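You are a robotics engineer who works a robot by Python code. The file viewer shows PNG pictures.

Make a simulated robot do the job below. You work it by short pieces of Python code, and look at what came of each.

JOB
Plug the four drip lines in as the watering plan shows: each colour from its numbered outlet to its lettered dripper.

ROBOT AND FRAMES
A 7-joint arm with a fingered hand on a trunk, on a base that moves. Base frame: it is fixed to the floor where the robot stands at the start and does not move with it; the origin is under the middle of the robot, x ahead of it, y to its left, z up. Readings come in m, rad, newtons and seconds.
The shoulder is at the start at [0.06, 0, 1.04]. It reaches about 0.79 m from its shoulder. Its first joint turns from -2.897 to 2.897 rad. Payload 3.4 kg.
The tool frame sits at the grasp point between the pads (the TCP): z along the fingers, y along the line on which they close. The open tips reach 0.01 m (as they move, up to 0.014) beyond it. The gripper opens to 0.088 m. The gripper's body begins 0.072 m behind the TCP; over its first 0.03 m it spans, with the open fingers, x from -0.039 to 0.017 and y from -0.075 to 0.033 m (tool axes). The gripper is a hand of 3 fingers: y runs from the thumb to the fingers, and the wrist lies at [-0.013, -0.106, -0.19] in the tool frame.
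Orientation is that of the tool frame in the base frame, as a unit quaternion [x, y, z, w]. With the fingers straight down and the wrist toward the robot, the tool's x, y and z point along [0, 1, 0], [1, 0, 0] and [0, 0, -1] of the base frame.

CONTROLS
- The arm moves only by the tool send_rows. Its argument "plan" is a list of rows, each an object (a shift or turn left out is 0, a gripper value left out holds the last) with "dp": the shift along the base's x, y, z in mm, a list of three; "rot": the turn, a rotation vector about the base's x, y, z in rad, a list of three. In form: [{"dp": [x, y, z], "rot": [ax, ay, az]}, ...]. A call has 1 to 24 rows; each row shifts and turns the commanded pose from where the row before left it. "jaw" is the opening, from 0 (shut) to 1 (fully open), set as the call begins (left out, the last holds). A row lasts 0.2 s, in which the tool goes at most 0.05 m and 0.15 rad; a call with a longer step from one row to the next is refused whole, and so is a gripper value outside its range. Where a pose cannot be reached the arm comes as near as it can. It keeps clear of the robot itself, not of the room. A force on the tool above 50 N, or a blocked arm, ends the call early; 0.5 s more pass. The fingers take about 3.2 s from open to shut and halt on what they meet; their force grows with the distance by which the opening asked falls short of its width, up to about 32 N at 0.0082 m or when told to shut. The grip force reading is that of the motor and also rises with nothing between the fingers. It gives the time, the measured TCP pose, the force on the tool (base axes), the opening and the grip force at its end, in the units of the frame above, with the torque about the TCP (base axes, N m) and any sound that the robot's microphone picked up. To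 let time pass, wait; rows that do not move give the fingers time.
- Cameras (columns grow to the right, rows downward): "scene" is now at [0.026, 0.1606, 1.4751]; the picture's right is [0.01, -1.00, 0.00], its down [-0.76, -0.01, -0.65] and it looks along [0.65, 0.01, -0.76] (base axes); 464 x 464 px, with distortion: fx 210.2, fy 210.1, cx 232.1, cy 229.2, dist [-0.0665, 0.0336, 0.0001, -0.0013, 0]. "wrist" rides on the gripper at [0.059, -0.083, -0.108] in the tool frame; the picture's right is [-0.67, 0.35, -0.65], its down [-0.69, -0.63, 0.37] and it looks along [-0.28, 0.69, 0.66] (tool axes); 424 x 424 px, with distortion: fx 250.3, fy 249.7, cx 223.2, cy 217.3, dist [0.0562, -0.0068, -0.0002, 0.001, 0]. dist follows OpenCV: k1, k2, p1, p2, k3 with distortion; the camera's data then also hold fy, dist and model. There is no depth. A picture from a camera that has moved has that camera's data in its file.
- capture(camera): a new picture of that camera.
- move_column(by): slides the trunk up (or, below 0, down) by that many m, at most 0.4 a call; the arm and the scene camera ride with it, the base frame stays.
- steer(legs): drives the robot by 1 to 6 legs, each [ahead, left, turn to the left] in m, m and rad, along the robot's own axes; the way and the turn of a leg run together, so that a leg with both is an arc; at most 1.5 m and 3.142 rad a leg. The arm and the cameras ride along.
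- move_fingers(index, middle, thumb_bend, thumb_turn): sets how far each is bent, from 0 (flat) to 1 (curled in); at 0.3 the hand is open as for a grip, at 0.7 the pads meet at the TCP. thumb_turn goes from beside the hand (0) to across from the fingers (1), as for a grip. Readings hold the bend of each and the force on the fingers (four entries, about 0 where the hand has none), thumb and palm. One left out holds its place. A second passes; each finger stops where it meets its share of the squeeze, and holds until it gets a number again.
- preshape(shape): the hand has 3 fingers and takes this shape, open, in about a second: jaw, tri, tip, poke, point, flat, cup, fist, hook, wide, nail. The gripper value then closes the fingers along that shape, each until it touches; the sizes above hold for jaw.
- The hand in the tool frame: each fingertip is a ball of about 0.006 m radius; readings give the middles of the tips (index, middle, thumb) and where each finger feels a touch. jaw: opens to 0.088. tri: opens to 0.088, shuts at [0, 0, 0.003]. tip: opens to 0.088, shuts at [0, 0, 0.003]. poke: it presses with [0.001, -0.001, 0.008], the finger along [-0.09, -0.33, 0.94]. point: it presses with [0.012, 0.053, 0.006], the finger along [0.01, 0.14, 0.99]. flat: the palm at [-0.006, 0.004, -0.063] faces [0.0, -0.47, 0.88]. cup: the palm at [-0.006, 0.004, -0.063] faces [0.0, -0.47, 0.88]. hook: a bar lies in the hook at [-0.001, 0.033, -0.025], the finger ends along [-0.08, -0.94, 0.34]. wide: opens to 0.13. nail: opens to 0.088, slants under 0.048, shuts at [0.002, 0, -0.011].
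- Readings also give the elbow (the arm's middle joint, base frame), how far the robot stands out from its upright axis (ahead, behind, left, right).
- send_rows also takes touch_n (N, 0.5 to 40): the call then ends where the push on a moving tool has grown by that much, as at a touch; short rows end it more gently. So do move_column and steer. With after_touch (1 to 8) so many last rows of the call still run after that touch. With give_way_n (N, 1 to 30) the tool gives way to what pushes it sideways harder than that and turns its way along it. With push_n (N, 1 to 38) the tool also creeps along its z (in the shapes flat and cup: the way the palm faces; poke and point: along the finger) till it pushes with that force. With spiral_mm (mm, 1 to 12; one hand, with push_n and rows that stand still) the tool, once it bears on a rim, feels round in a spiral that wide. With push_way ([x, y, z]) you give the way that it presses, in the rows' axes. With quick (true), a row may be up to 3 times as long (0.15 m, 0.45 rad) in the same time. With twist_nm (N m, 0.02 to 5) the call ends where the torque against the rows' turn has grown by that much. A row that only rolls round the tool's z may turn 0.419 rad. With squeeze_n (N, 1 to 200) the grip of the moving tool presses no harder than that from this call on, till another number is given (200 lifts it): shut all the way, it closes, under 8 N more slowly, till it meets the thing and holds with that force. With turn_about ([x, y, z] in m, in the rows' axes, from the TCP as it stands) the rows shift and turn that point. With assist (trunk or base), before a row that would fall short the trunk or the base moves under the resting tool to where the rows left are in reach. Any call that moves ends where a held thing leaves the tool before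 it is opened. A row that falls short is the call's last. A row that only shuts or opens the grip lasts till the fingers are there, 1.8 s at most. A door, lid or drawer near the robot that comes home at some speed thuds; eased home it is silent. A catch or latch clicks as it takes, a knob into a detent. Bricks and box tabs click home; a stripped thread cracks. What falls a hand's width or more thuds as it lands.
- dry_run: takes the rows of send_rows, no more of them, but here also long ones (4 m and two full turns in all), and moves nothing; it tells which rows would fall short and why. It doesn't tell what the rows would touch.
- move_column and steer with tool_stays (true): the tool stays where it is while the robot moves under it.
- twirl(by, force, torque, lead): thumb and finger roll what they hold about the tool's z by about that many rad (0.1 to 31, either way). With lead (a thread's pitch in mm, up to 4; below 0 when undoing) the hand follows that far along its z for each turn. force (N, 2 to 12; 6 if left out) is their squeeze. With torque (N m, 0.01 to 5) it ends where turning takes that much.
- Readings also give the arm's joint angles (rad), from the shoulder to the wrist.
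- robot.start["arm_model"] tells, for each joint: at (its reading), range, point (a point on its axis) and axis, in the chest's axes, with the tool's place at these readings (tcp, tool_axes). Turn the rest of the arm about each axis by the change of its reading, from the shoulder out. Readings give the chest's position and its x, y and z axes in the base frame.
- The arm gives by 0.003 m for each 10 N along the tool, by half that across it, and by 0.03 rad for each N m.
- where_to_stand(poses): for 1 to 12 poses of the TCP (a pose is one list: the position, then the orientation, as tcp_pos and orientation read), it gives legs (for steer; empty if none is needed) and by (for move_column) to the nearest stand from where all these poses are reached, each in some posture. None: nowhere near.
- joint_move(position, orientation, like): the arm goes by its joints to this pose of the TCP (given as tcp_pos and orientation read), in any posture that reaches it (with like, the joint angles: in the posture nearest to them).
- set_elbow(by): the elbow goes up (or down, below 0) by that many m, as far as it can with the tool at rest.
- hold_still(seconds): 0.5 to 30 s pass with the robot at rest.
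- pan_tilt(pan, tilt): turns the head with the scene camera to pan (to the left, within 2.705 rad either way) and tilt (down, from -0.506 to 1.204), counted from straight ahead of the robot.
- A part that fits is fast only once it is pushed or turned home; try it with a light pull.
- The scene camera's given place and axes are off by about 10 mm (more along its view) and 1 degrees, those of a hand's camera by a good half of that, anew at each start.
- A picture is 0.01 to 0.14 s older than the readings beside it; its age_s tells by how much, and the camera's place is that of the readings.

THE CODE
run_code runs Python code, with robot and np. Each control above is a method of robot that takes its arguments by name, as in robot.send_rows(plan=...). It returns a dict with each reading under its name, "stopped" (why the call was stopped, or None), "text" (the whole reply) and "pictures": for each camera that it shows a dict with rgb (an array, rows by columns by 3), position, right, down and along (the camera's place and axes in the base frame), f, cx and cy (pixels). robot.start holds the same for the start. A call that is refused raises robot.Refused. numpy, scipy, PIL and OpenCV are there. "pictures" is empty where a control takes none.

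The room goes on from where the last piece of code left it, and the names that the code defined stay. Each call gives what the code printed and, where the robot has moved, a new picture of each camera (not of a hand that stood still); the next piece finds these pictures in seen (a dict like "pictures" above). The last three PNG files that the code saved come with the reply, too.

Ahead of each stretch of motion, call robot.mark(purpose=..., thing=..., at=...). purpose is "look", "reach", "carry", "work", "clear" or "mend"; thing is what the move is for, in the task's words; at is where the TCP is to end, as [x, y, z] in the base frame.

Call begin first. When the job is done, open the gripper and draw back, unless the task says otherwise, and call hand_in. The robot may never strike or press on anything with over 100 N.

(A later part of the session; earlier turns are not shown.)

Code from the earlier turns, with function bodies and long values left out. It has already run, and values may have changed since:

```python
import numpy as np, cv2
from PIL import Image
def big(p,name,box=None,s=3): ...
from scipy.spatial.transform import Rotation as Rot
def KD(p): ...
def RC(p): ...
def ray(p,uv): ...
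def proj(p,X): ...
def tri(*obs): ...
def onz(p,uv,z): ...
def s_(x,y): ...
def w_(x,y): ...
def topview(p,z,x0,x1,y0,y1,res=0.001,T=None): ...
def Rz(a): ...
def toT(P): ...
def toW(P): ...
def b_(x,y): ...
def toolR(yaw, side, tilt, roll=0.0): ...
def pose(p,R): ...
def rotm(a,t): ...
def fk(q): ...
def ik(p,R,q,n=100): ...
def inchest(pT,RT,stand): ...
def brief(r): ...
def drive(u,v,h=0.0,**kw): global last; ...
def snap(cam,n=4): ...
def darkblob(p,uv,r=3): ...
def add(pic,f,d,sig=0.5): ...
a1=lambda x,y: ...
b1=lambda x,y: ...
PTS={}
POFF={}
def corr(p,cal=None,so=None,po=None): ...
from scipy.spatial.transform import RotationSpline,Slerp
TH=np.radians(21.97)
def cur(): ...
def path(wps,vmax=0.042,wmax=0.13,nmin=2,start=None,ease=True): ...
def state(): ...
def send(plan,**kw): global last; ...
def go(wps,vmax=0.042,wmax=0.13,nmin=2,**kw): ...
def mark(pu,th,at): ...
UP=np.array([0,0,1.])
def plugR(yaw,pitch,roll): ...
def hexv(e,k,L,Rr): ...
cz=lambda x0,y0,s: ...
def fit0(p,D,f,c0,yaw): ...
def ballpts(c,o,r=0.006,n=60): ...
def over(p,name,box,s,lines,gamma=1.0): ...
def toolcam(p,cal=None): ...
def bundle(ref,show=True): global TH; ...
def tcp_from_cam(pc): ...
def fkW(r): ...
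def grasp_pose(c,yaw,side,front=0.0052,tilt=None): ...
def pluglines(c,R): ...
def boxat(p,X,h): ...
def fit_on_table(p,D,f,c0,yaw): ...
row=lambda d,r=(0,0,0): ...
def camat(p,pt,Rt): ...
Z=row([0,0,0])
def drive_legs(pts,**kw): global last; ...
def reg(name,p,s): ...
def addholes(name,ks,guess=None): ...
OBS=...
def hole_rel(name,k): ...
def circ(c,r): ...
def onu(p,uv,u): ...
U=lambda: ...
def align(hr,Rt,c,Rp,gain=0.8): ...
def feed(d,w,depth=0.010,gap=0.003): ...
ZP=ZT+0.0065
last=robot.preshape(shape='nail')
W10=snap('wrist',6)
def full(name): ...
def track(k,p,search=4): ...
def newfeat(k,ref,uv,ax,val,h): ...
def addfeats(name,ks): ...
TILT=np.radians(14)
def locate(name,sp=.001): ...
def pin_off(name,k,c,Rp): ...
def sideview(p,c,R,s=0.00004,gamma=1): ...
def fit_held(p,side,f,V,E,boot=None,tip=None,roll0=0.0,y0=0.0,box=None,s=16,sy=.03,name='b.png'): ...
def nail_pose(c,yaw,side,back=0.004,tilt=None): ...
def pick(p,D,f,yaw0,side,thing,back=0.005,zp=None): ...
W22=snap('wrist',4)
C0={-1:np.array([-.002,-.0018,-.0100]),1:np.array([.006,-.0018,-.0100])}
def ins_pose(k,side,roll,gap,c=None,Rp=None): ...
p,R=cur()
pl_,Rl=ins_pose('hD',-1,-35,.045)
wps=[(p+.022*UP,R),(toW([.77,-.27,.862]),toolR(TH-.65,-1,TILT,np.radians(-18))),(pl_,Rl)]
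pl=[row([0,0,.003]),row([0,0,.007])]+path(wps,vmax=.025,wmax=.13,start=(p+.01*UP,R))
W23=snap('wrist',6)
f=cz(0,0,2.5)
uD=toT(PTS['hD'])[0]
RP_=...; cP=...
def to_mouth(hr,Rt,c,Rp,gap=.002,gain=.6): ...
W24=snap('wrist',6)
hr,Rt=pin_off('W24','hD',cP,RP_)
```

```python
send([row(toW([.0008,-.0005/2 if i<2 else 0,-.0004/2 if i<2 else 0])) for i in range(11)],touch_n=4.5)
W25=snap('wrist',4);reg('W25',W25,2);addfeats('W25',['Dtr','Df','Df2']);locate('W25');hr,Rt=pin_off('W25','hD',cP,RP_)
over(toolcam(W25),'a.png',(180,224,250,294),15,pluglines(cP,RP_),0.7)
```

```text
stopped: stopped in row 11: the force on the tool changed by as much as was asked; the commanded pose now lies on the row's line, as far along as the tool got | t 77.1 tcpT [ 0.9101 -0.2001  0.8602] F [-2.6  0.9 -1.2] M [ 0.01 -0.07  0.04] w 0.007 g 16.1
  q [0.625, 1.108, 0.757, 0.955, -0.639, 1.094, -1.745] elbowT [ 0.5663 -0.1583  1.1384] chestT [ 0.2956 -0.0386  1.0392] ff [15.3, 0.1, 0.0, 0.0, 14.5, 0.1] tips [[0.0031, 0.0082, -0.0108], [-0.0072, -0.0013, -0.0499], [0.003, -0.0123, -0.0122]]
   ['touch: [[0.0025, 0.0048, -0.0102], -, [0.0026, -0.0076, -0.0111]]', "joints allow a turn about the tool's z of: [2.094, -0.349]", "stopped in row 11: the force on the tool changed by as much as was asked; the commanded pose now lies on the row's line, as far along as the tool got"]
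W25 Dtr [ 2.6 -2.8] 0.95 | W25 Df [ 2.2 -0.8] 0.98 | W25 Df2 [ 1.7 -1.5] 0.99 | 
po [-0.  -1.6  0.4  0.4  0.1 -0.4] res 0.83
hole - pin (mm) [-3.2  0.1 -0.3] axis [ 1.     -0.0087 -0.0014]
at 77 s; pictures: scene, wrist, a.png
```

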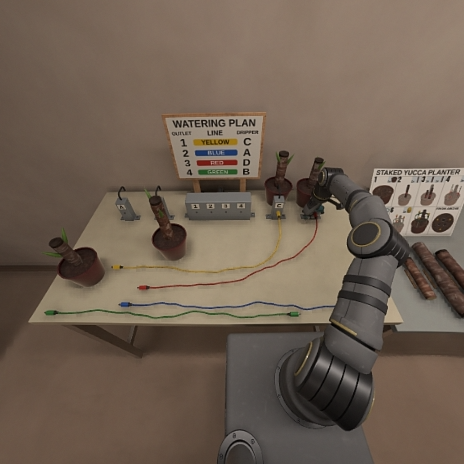

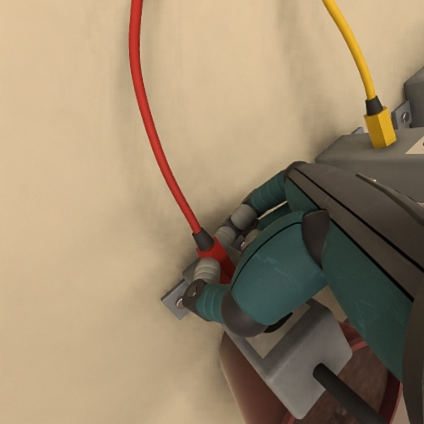

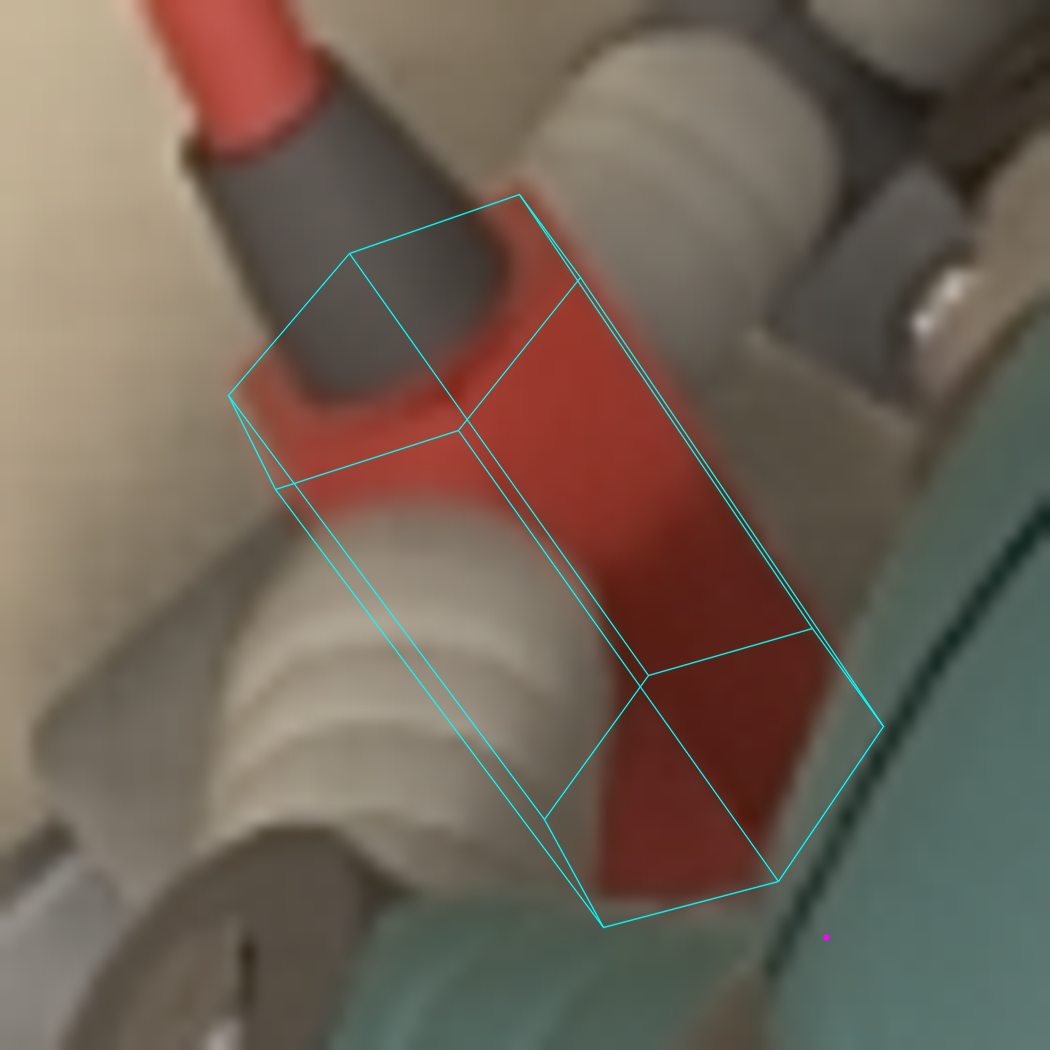

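```python
def press(dist=.0148,lat=(0,0),touch=17.0):
    n=15
    r=send([row(toW([dist/n,lat[0]/3 if i<3 else 0,lat[1]/3 if i<3 else 0])) for i in range(n)],touch_n=touch,jaw=0.0,squeeze_n=24)
    return 'snap' in r['text']
def pull(thing):
    F=toT(last['contact_force'])[0];d=(3.0-F)*.00053
    mark('work',thing,cur()[0]-U()*.004)
    send([row(-U()*d*a) for a in (.25,.25,.25,.15,.1)]+[Z]*2)
    mf=toT(last['mean force']);print('pull',mf);return mf[0]
if press(): pull('red drip line, light pull at dripper D')
W26=snap('wrist',4);reg('W26',W26,2);addfeats('W26',['Dtr','Df','Df2']);locate('W26');hr,Rt=pin_off('W26','hD',cP,RP_)
over(toolcam(W26),'a.png',(180,224,250,294),15,pluglines(cP,RP_),0.7)
S26=snap('scene',6);big(S26,'c.png',(30,150,380,340),3.5)
```

```text
stopped: stopped in row 12: the force on the tool changed by as much as was asked; the commanded pose now lies on the row's line, as far along as the tool got | t 80.0 tcpT [ 0.9136 -0.1985  0.8609] F [-8.   0.  -0.2] M [ 0.01 -0.06  0.04] w 0.0068 g 24.2
  q [0.6, 1.134, 0.752, 0.899, -0.637, 1.121, -1.761] elbowT [ 0.5737 -0.1549  1.1291] chestT [ 0.2959 -0.0367  1.0385] ff [23.1, 0.1, 0.0, 0.1, 24.1, 0.0] tips [[0.0031, 0.0082, -0.0108], [-0.0072, -0.0013, -0.0499], [0.0046, -0.0103, -0.014]]
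   ['touch: [[0.0013, 0.0044, -0.0106], -, [0.0036, -0.008, -0.0119]]', "joints allow a turn about the tool's z of: [2.094, -0.175]", "stopped in row 12: the force on the tool changed by as much as was asked; the commanded pose now lies on the row's line, as far along as the tool got"]
W26 Dtr [-0.4 -5.5] 0.94 | W26 Df [ 1.2 -2. ] 0.97 | W26 Df2 [ 0.7 -2.6] 0.99 | 
po [ 0.1 -1.3  2.   0.2  0.  -0.4] res 0.58
hole - pin (mm) [-7.4 -0.4 -0.1] axis [ 1.     -0.0035 -0.0059]
at 80 s; pictures: scene, wrist, a.png, c.png
```

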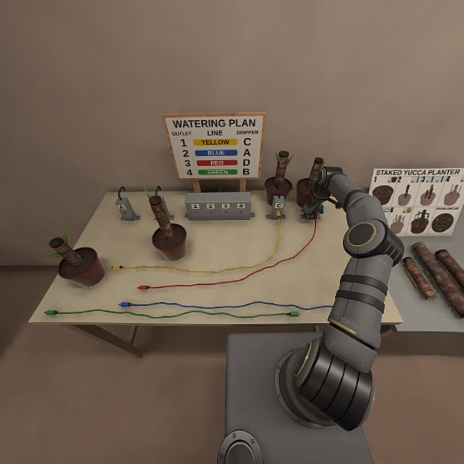

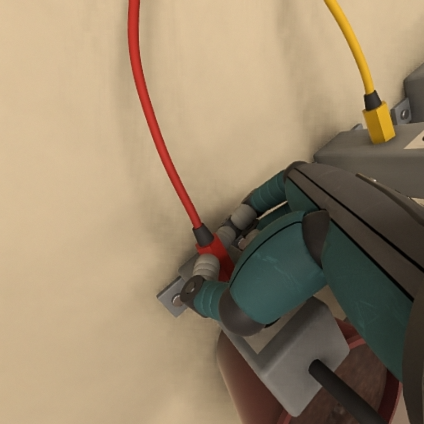

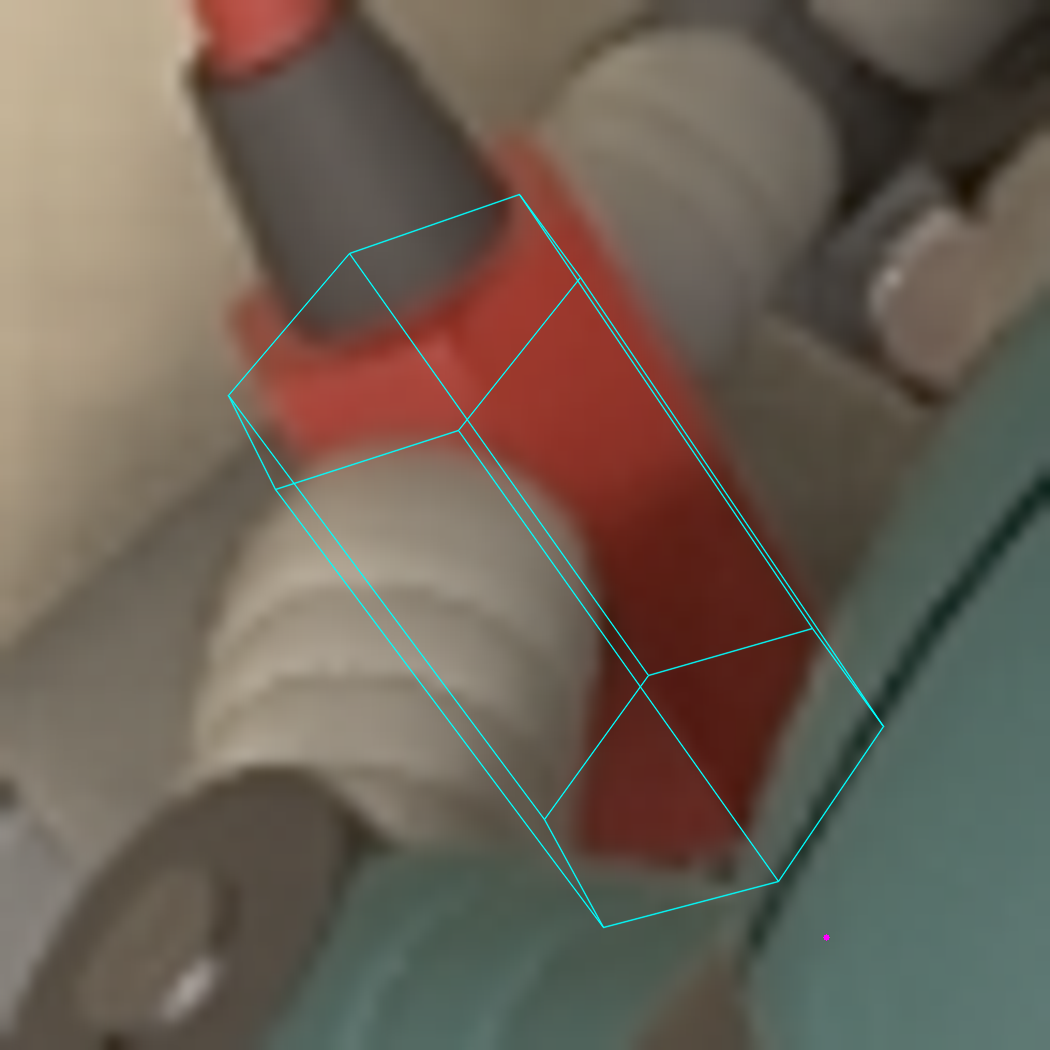

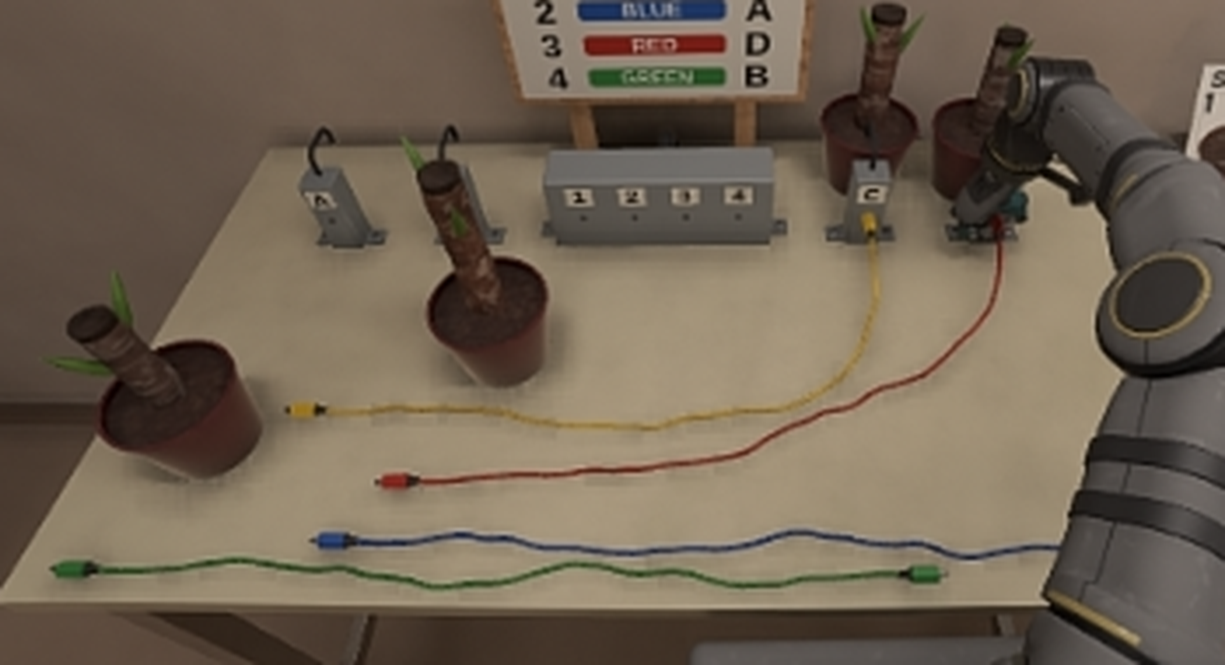

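```python
for sy in (.01,.1):
    c2,R2=fit_held(W26,-1,cz(180,224,15),{(-1,4):(225,312),(-1,3):(265,410),(-1,2):(440,345),(-1,0):(522,125),(1,2):(745,845)},[(0,(700,385)),(0,(820,600)),(3,(575,835))],boot=(266,33),y0=-.0012,roll0=.25,box=(180,214,250,284),s=15,sy=sy)
    hr,Rt=pin_off('W26','hD',c2,R2);print('centre - hole',toT(Rt@c2-hr)*1000)
big(S26,'a.png',(290,185,340,235),20);big(W26,'c.png',(340,70,424,160),11)
```

```text
held: c [  1.3  -1.2 -11.9] yaw,pitch,roll [-0.5  4.1 19.2] res [ 0.  -1.1  0.2 -0.3  1.9  2.3  1.3 -0.9  1.  -2.9 -1.2  0.8 -2.9 -1.3  0.6  0.1 -0.9]
hole - pin (mm) [-4.2 -1.   0. ] axis [ 0.9983 -0.0293 -0.0503]
centre - hole [-17.8102   1.6898   1.0914]
held: c [  0.8  -1.2 -11.7] yaw,pitch,roll [-3.1  1.8 19.1] res [ 0.7 -0.3 -0.  -0.8  1.   1.2  1.6  0.   1.7 -1.2 -1.5  0.6 -3.6 -1.7 -0.1  0.2 -0.5]
hole - pin (mm) [-4.7 -0.7 -1.2] axis [ 0.999  -0.0433  0.0094]
centre - hole [-17.272    1.6393   0.9791]
at 80 s; pictures: b.png, a.png, c.png
```

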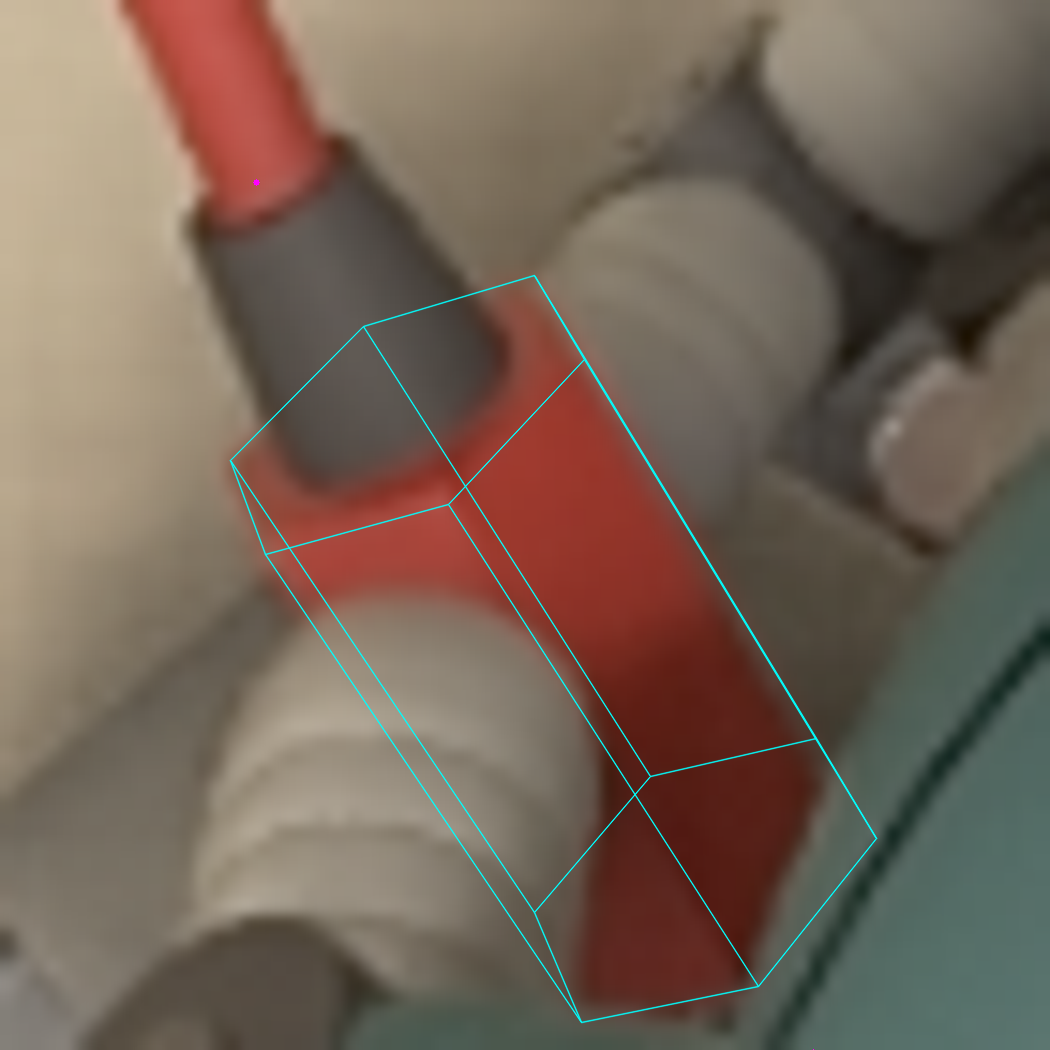

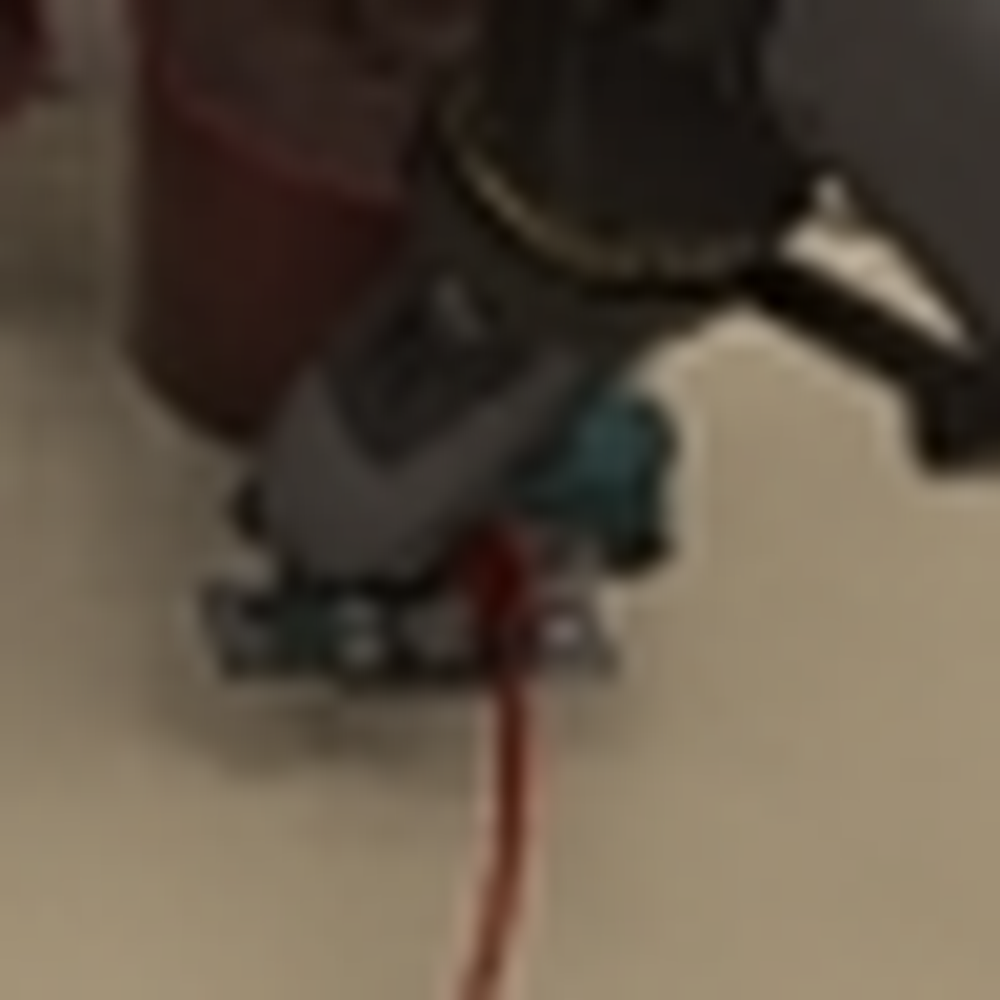

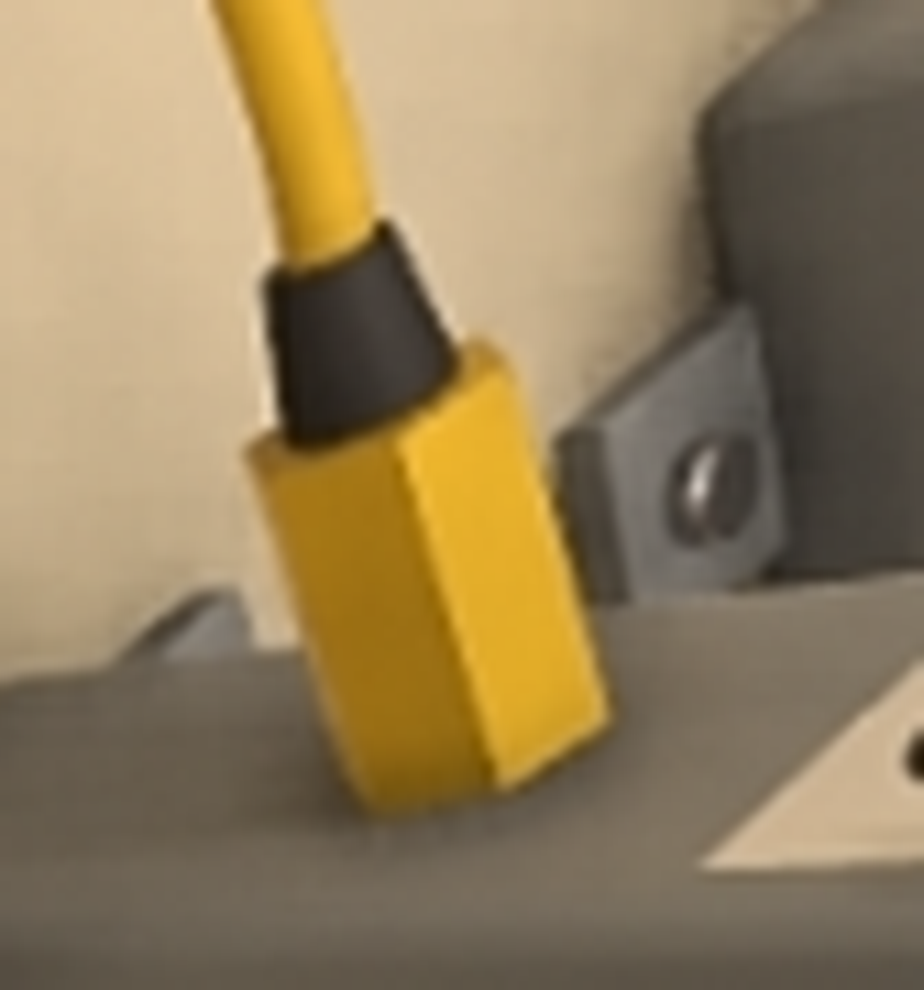

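```python
r=send([row(toW([0,-.0008,-.0005]))]*2+[row(toW([.0008,0,0]))]*12,touch_n=14.0)
if 'snap' in r['text']: pull('red drip line, light pull at dripper D')
W27=snap('wrist',4);reg('W27',W27,2);POFF['W27']=POFF['W26'].copy();addfeats('W27',['Dtr','Df','Df2']);locate('W27');hr,Rt=pin_off('W27','hD',cP,RP_)
over(toolcam(W27),'a.png',(180,214,255,289),14,pluglines(cP,RP_),0.7)
```

```text
stopped: stopped in row 14: the force on the tool changed by as much as was asked; the commanded pose now lies on the row's line, as far along as the tool got | t 83.6 tcpT [ 0.9204 -0.1996  0.8588] F [-7.3  1.5  1.7] M [-0.02 -0.02  0.09] w 0.0068 g 24.1
  q [0.574, 1.164, 0.749, 0.833, -0.635, 1.148, -1.782] elbowT [ 0.5818 -0.1491  1.1167] chestT [ 0.2957 -0.0366  1.0385] ff [22.0, 0.1, 0.0, 0.1, 22.6, 0.0] tips [[0.0031, 0.0082, -0.0108], [-0.0072, -0.0013, -0.0499], [0.0062, -0.0097, -0.0127]]
   ['touch: [[0.0023, 0.0039, -0.0099], -, [0.007, -0.0074, -0.0116]]', "joints allow a turn about the tool's z of: [2.094, -0.175]", 'heard: snap', "stopped in row 14: the force on the tool changed by as much as was asked; the commanded pose now lies on the row's line, as far along as the tool got"]
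stopped: None | t 85.2 tcpT [ 0.9169 -0.2008  0.8578] F [ 4.6 -1.   3.9] M [ 0.01  0.05 -0.07] w 0.0068 g 24.6
  q [0.592, 1.141, 0.745, 0.878, -0.634, 1.126, -1.761] elbowT [ 0.5736 -0.1516  1.1212] chestT [ 0.2968 -0.0363  1.0381] ff [18.8, 0.0, 0.0, 0.0, 20.9, 0.0] tips [[0.0031, 0.0082, -0.0108], [-0.0072, -0.0013, -0.0499], [0.0047, -0.0106, -0.013]]
   ['mean force: [4.06, 1.3, 2.64]', 'touch: [[0.0027, 0.0055, -0.0115], -, [0.0033, -0.0067, -0.0118]]', "joints allow a turn about the tool's z of: [2.094, -0.349]"]
pull [ 4.257  -0.2277  2.64  ]
W27 Dtr [1.1 2.6] 0.94 | W27 Df [0.1 1.6] 0.96 | W27 Df2 [0.1 1.2] 0.99 | 
po [-0.1 -1.   0.9  0.4  0.6 -0.4] res 0.57
hole - pin (mm) [-9.9  1.4  0.4] axis [ 0.9999 -0.0132 -0.0074]
at 85 s; pictures: scene, wrist, a.png
```

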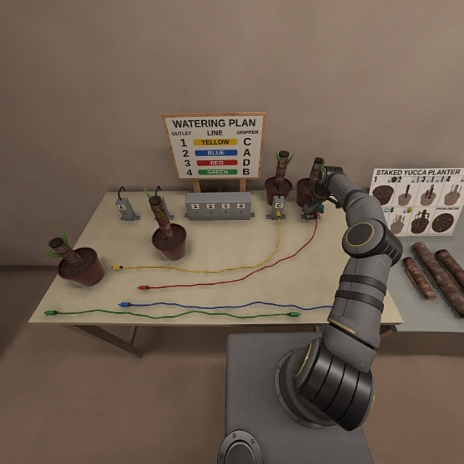

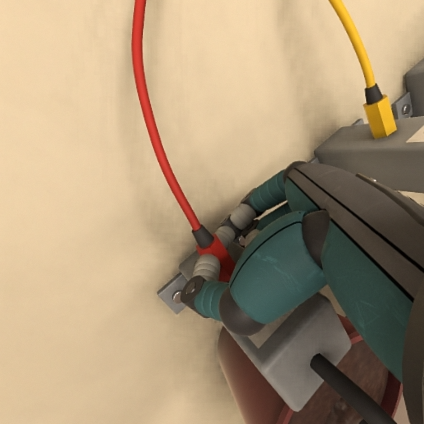

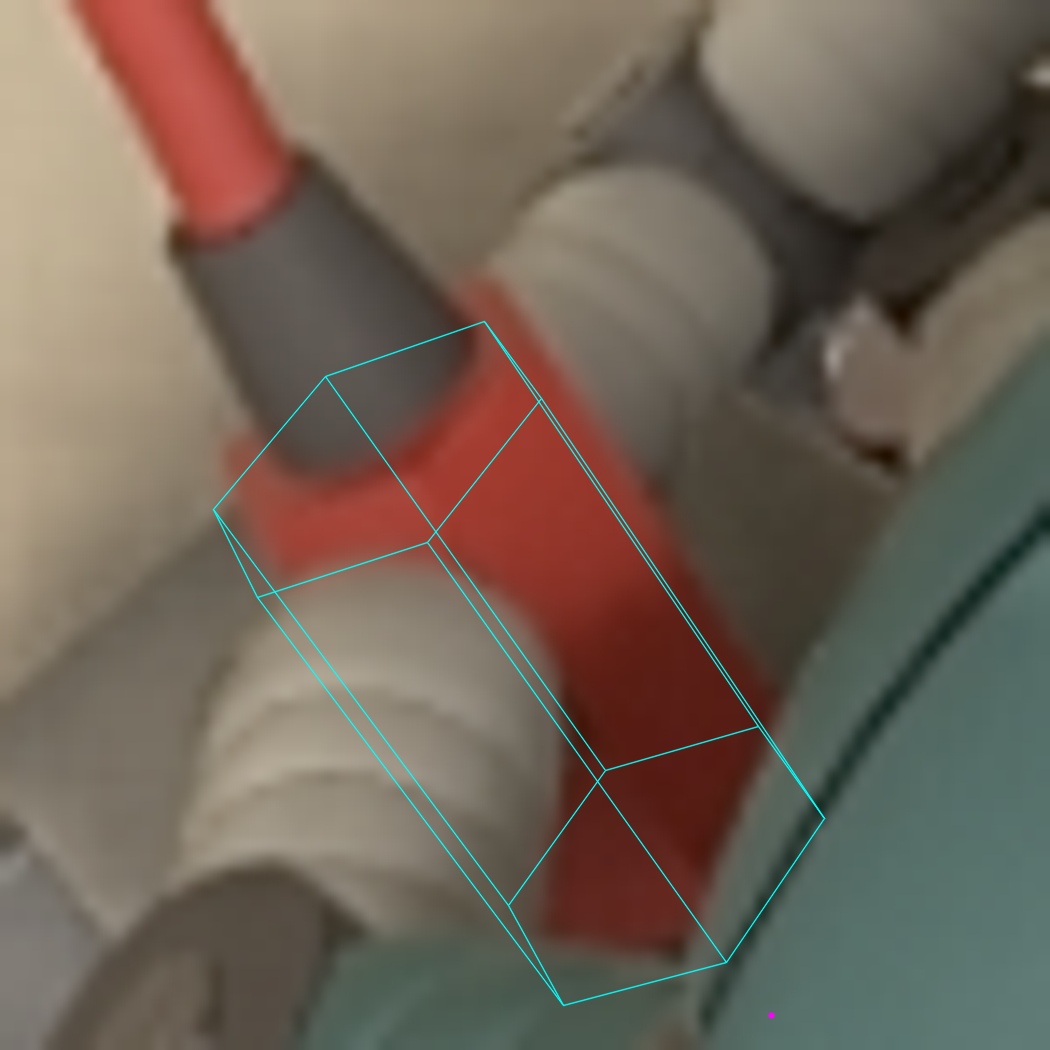

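```python
def release(thing,jaw=0.29,k=1.0):
    p,R=cur();n=-R[:,2]+U()*(R[:,2]@U());n/=np.linalg.norm(n)
    mark('clear',thing,p+k*(n*.035-U()*.012))
    return send([row(U()*.001),Z,row(k*(n*.004-U()*.002)),row(k*(n*.012-U()*.004)),row(k*(n*.019-U()*.007))],jaw=jaw)
release('red drip line at dripper D')
W28=snap('wrist',6);reg('W28',W28,2);big(W28,'a.png',None,2.5)
t=toolcam(W10)
def onx(uv,x):
    o,d=ray(t,uv);return (o+d*(x-o[0])/d[0])*1000
print('thumb IP open',onx((188.5,309.3),.008),'closed',onx(cz(160,200,8)(262,762),.009),'index PIP',onx((254,187.5),.011),'DIP',onx((231.5,211),.009),'thumb MCP',onx((249.5,313),.001))
S28=snap('scene',6);big(S28,'c.png',(30,150,380,340),3.5)
```

```text
stopped: None | t 88.3 tcpT [ 0.9022 -0.1803  0.8868] F [-0.3  0.9  0.4] M [-0.02 -0.02  0.02] w 0.0254 g 0.0
  q [0.621, 1.021, 0.763, 1.026, -0.611, 1.117, -1.7] elbowT [ 0.5636 -0.1539  1.156 ] chestT [ 0.2963 -0.0362  1.0381] ff [0.0, 0.0, 0.0, 0.1, 0.1, 0.0] tips [[0.0014, 0.0189, -0.01], [-0.0065, -0.0034, -0.0397], [0.0004, -0.0194, -0.0121]]
   ["joints allow a turn about the tool's z of: [1.047, -0.524]"]
thumb IP open [  8.     -39.7428 -22.4101] closed [  9.     -33.3241 -21.6065] index PIP [ 11.      36.0406 -36.0066] DIP [  9.      26.5423 -19.1405] thumb MCP [  1.     -40.8325 -50.9828]
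at 88 s; pictures: scene, wrist, a.png, c.png
```

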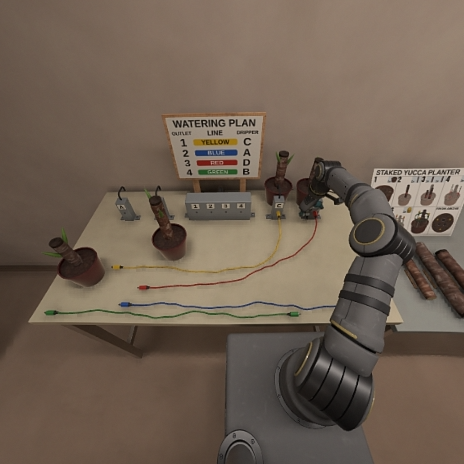

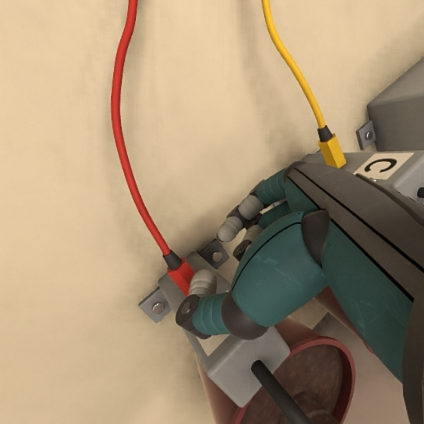

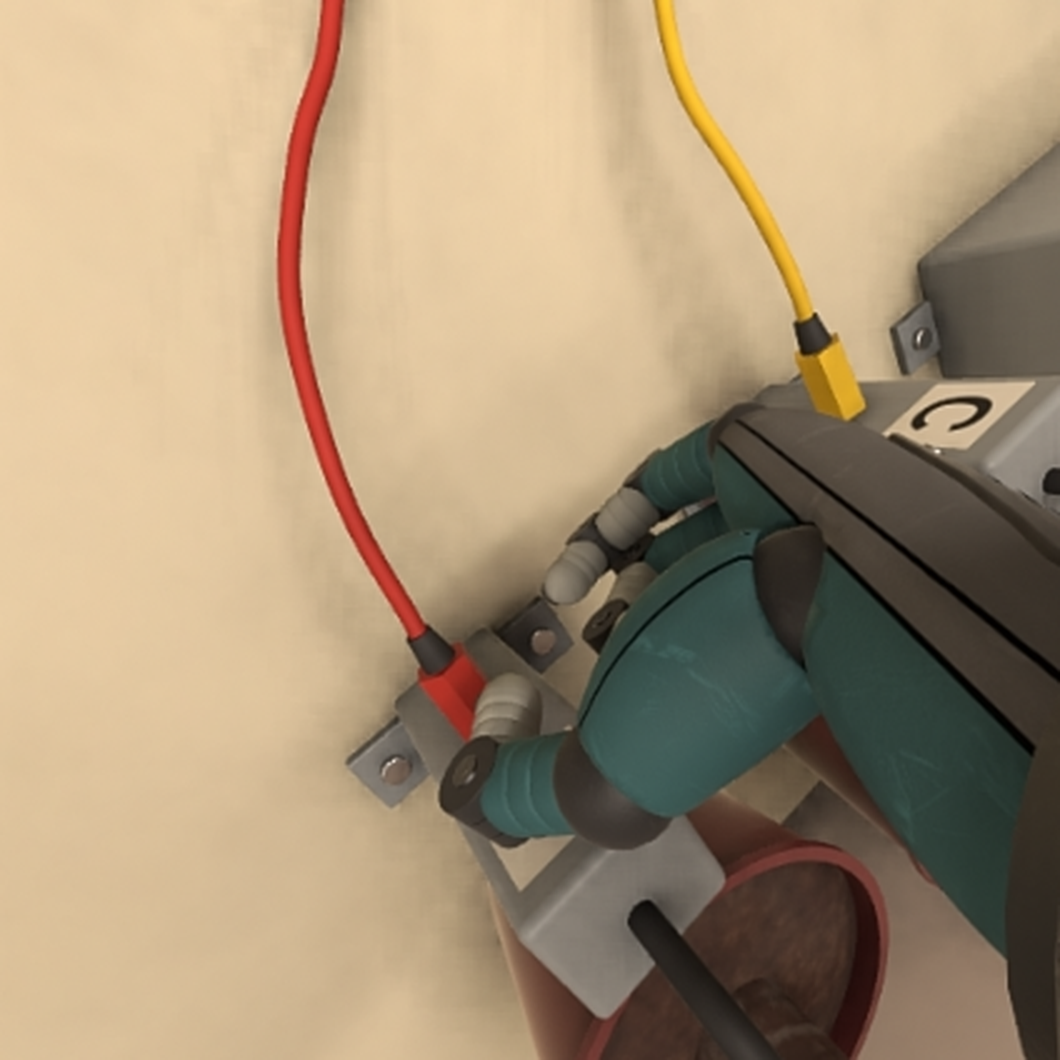

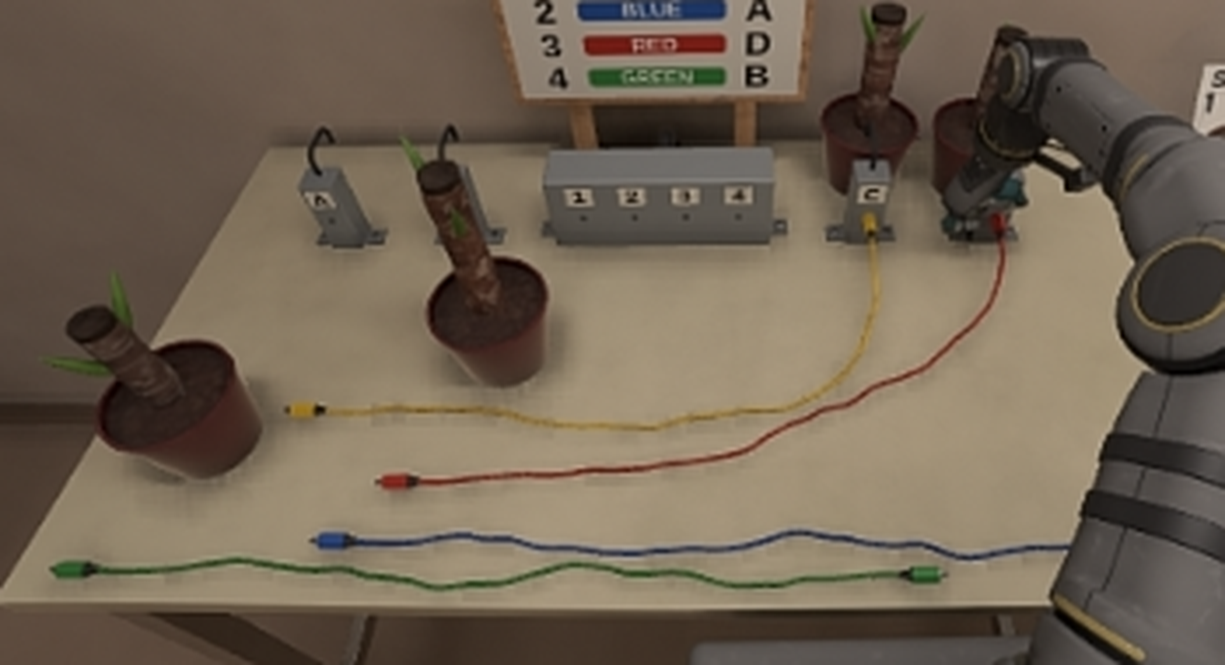

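```python
addfeats('W28',['Dtr','Df','Df2']);locate('W28');p=full('W28')
def seated(k,roll=0): 
    c=PTS[k]-U()*.012;return pluglines(c,plugR(TH,0,np.radians(roll)))[:-1]+[np.array([c-U()*.0226])]
over(p,'a.png',(150,240,210,300),10,seated('hD',-19));over(p,'b.png',(300,115,360,175),10,seated('hC',20))
Image.fromarray(np.hstack([np.array(Image.open('a.png')),np.array(Image.open('b.png'))])).save('a.png')
reg('S28',S28,2);addholes('S28',['h1','h2','h3','h4','hA']);locate('S28',.002);ps=full('S28')
def tmap(p,name,z=.825,res=.001):
    im=topview(p,z,.48,1.0,-.4,.8,res,T=toW)
    for u in np.arange(.5,1.0,.1): y=int((1.0-u)/res);cv2.line(im,(0,y),(12,y),(255,0,0),1);cv2.putText(im,'%.1f'%u,(14,y+4),0,.45,(255,0,0),1)
    for v in np.arange(-.3,.8,.1): x=int((.8-v)/res);cv2.line(im,(x,0),(x,12),(255,0,0),1);cv2.putText(im,'%.1f'%v,(x-12,26),0,.45,(255,0,0),1)
    Image.fromarray(im).save(name)
tmap(ps,'b.png')
f=cz(30,150,3.5)
for k,uv,z in (('yL',(302,410),ZP),('rL',(393,481),ZP),('Brim',(488,302),.907),('Brim l',(427,308),.907),('Brim r',(549,295),.907),('Arim',(166,391),.907),('Arim r',(232,372),.907),('Arim l',(98,412),.907)): print(k,toT(onz(ps,f(*uv),z)))
for k,a,b in (('leafB1',(402,135),(829,35)),('leafB2',(455,205),(828,156))): X,e=tri((ps,f(*a)),(full('W1'),w_(*b)));print(k,toT(X),e)
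X,e=tri((ps,f(438,177)),(full('W1'),w_(824,113)));print('Btop',toT(X),e)
X,e=tri((ps,f(488,302)),(full('W1'),w_(653,291)));print('Brim',toT(X),e)
for k,a,b in (('leafA1',(114,270),(60,435)),): X,e=tri((ps,f(*a)),(full('S0'),b_(*b)));print(k,toT(X),e)
print(toT(PTS['Atop']))
```

```text
W28 Dtr [ 1.2 -2.7] 0.99 | W28 Df [ 1.9 -1.2] 0.96 | W28 Df2 [ 1.3 -1.7] 0.98 | 
po [-0.3 -1.   1.3 -1.9 -0.2 -0.6] res 0.7
S28 h1 [196.3 211.9] [ 0.1 -0.1] -15.0 | S28 h2 [210.9 211.7] [-0.1 -0.1] -15.0 | S28 h3 [225.5 211.5] [-0.2 -0.2] -13.0 | S28 h4 [240.5 211.5] [ 0.  -0.1] -11.0 | S28 hA [124.4 212.6] [-0.1 -0.1] -11.0 | 
po [-0.1 -0.1 -0.3 -0.1  0.2 -0.1] res 0.21
yL [0.6965 0.5519 0.8278]
rL [0.6201 0.4354 0.8278]
Brim [0.7733 0.3545 0.907 ]
Brim l [0.7661 0.4142 0.907 ]
Brim r [0.7818 0.2949 0.907 ]
Arim [0.6698 0.636  0.907 ]
Arim r [0.6907 0.5819 0.907 ]
Arim l [0.6476 0.6887 0.907 ]
leafB1 [0.7987 0.386  1.0959] [0.7, 0.7]
leafB2 [0.7387 0.333  1.0726] [0.3, 0.3]
Btop [0.7681 0.3538 1.0766] [0.6, 0.6]
Brim [0.7771 0.3572 0.9029] [1.0, 1.0]
leafA1 [0.7078 0.6233 1.033 ] [0.4, 0.4]
[0.6701 0.636  1.011 ]
at 88 s; pictures: a.png, b.png
```

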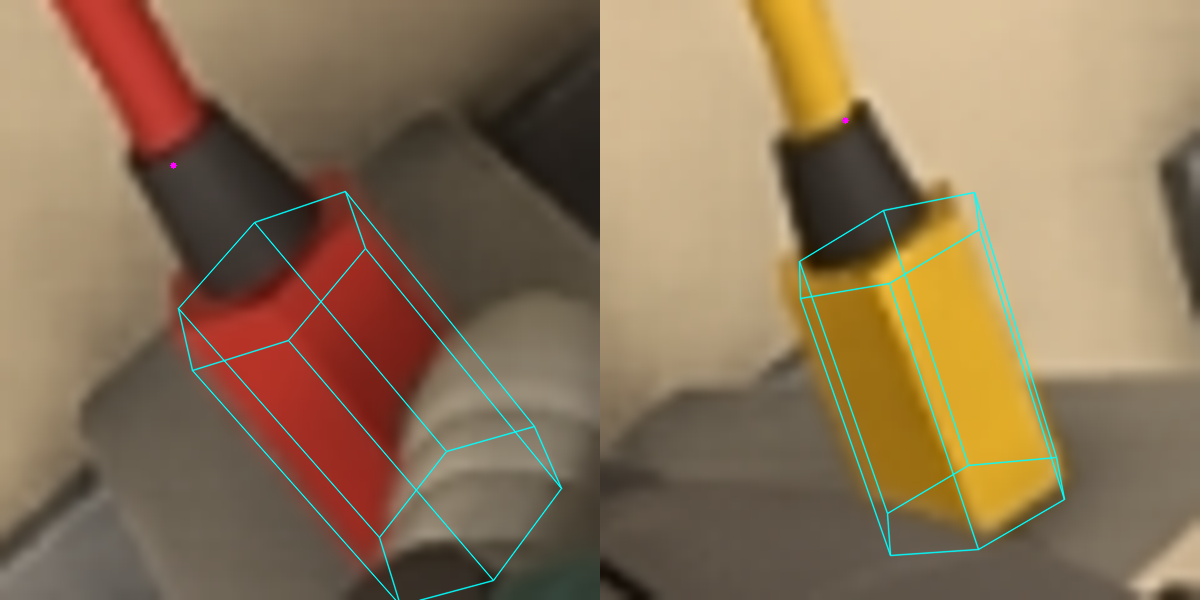

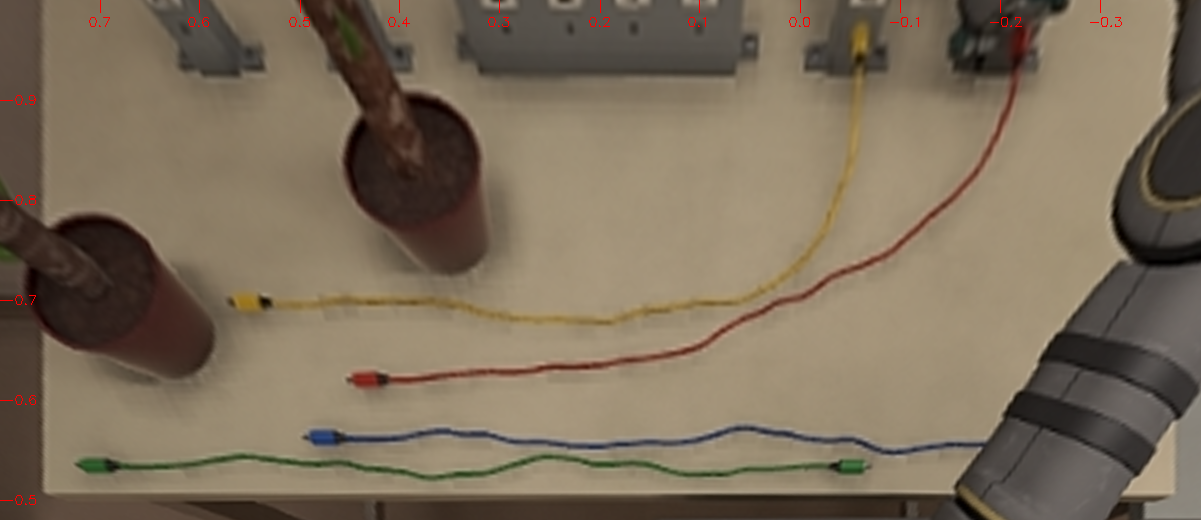

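```python
cyl=toW([.6965,.552,ZP]);pg,Rg=nail_pose(cyl,TH+np.pi/2,1,.004)
mark('reach','yellow drip line, left plug',pg)
p,R=cur();sl=Slerp([0,1],Rot.from_matrix([R,Rg]))
pl=path([(toW([.84,-.14,.93]),sl(.2).as_matrix()),(toW([.635,.255,.915]),Rg)],vmax=.042,wmax=.14);print(len(pl));t=robot.dry_run(plan=pl)['text'];print(t)
assert 'every row' in t
send(pl)
drive_legs([(.296,.21)])
```

```text
16
every row is in reach
fingertips at the last pose, as now bent (base frame): [[0.522, 0.47, 0.926], [0.507, 0.448, 0.953], [0.487, 0.456, 0.927]]
stopped: None | t 94.0 tcpT [0.6369 0.2563 0.9162] F [ 0.4 -0.3 -0.3] M [0.   0.01 0.01] w 0.0254 g 0.1
  q [0.859, -0.396, 1.688, 2.311, -0.016, 0.208, 1.058] elbowT [0.3161 0.0646 1.2795] chestT [ 0.2951 -0.0363  1.0389] ff [0.0, 0.0, 0.0, 0.0, 0.1, 0.0] tips [[0.0014, 0.0189, -0.01], [-0.0065, -0.0034, -0.0397], [0.0004, -0.0194, -0.0121]]
   ["joints allow a turn about the tool's z of: [0.0, -0.524]"]
stopped: None | t 95.8 tcpT [0.6352 0.5005 0.9152] F [ 0.8  0.1 -0.1] M [-0.01 -0.02  0.02] w 0.0254 g 0.0
  q [0.853, -0.394, 1.681, 2.313, -0.016, 0.208, 1.058] elbowT [0.311  0.3107 1.2791] chestT [0.2946 0.2108 1.0392] ff [0.1, 0.0, 0.0, 0.0, 0.0, 0.0] tips [[0.0014, 0.0189, -0.01], [-0.0065, -0.0034, -0.0397], [0.0004, -0.0194, -0.0121]]
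base [0.2962 0.2112 0.    ] 0.0056893185238542365 [0.395, 0.258, 0.334, 0.271]
at 96 s; pictures: scene, wrist
```

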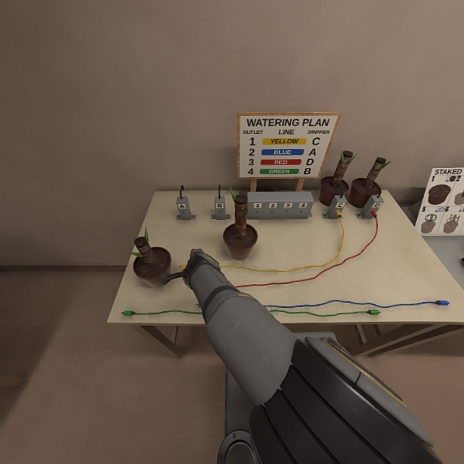

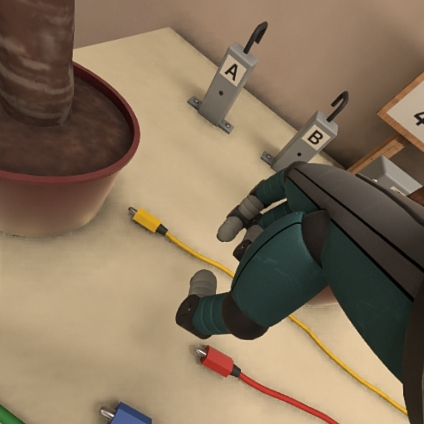

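```python
W29=snap('wrist',6);S29=snap('scene',6);reg('W29',W29,3);reg('S29',S29,3)
addholes('W29',['hA','hB']);addholes('S29',['h1','h2','h3','h4','hA','hB'])
# keep the fit quick: drop the many near-identical close-ups
drop={'W15','W16','W17','W18','W19','W20','W25','W26','W27','S28'};OBS[:]=[o for o in OBS if o[0] not in drop]
bundle(3,['h1','h2','h3','h4','hA','hB','rL','bR','gR','Btop','Atop'])
p=full('W29');bx=boxat(p,cyl,30);print(bx);over(p,'a.png',bx,14,[])
bx=boxat(p,PTS['rL'],35);print(bx);over(p,'b.png',bx,14,[])
rim=lambda c,r,z:toW([[c[0]+r*np.cos(a),c[1]+r*np.sin(a),z] for a in np.linspace(0,6.284,60)])
over(p,'c.png',(0,0,424,424),2.5,[rim((.67,.636),.058,.905)])
```

```text
W29 hA [220.6  92.7] [-0.6 -1.2] -58.0 | W29 hB [298.8 154. ] [-0.4 -1.1] -68.0 | 
S29 h1 [256.7 211.3] [-0.2 -0.1] -14.0 | S29 h2 [271.4 211.2] [-0.1 -0.1] -16.0 | S29 h3 [286.1 211. ] [-0.1 -0.1] -18.0 | S29 h4 [300.7 211. ] [-0.1 -0.1] -20.0 | S29 hA [183.  211.7] [-0.3 -0.2] -13.0 | S29 hB [219.5 211.5] [-0.4 -0.2] -13.0 | 
S7 rms 0.32 [-0.4 -0.2  0.2 -0.1  0.  -0.1] [('sBR', array([-0.8, -1.3]))]
W28 rms 0.06 [ 0.4 -0.2  0.1 -0.8 -1.6 -0.4] []
W29 rms 0.03 [-0.  -0.1 -0.1 -0.1  0.5 -0.3] []
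S29 rms 0.06 [ 0.1  0.1 -0.2 -0.3 -0.   0.4] []
tips [[0.2, -0.1], [0.7, -0.9], [-0.1, 0.7], [0.1, 2.0], [-1.1, -1.2], [-2.0, -0.2]]
cal {'scene': array([-2.3,  2.5,  3.6, -6.2, -2.1, 22.2]), 'wrist': array([ 6.6,  0.8, -2.5, -6. , 12. , 10.4])} [0.4 0.5 1.  2.  1.8 2.2] TH 20.77 {0: array([-0.8,  0.6, -0.2]), 1: array([ 0.1,  0.9, -0.2]), 2: array([0.3, 0.5, 0.6]), 3: array([ 0., -0.,  0.])}
h1 [0.9272 0.2846 0.8695] [1.7 1.3 0.8]
h2 [0.9272 0.2248 0.8697] [1.7 1.4 0.8]
h3 [0.9273 0.165  0.8696] [1.7 1.4 0.7]
h4 [0.9273 0.105  0.8699] [1.7 1.4 0.7]
hA [0.9273 0.5839 0.8696] [1.9 1.4 0.8]
hB [0.9272 0.4343 0.8696] [1.8 1.2 0.8]
rL [0.6193 0.4372 0.8279] [1.8 1.5 0.8]
bR [ 0.5607 -0.2772  0.8278] [2.7 1.9 0.8]
gR [ 0.5338 -0.0494  0.8278] [2.3 1.8 0.8]
Btop [0.7751 0.3569 1.0731] [6.  5.8 5.3]
Atop [0.67   0.638  1.0111] [4.5 9.  6.2]
(116, 190, 176, 250)
(179, 325, 249, 395)
at 96 s; pictures: a.png, b.png, c.png
```

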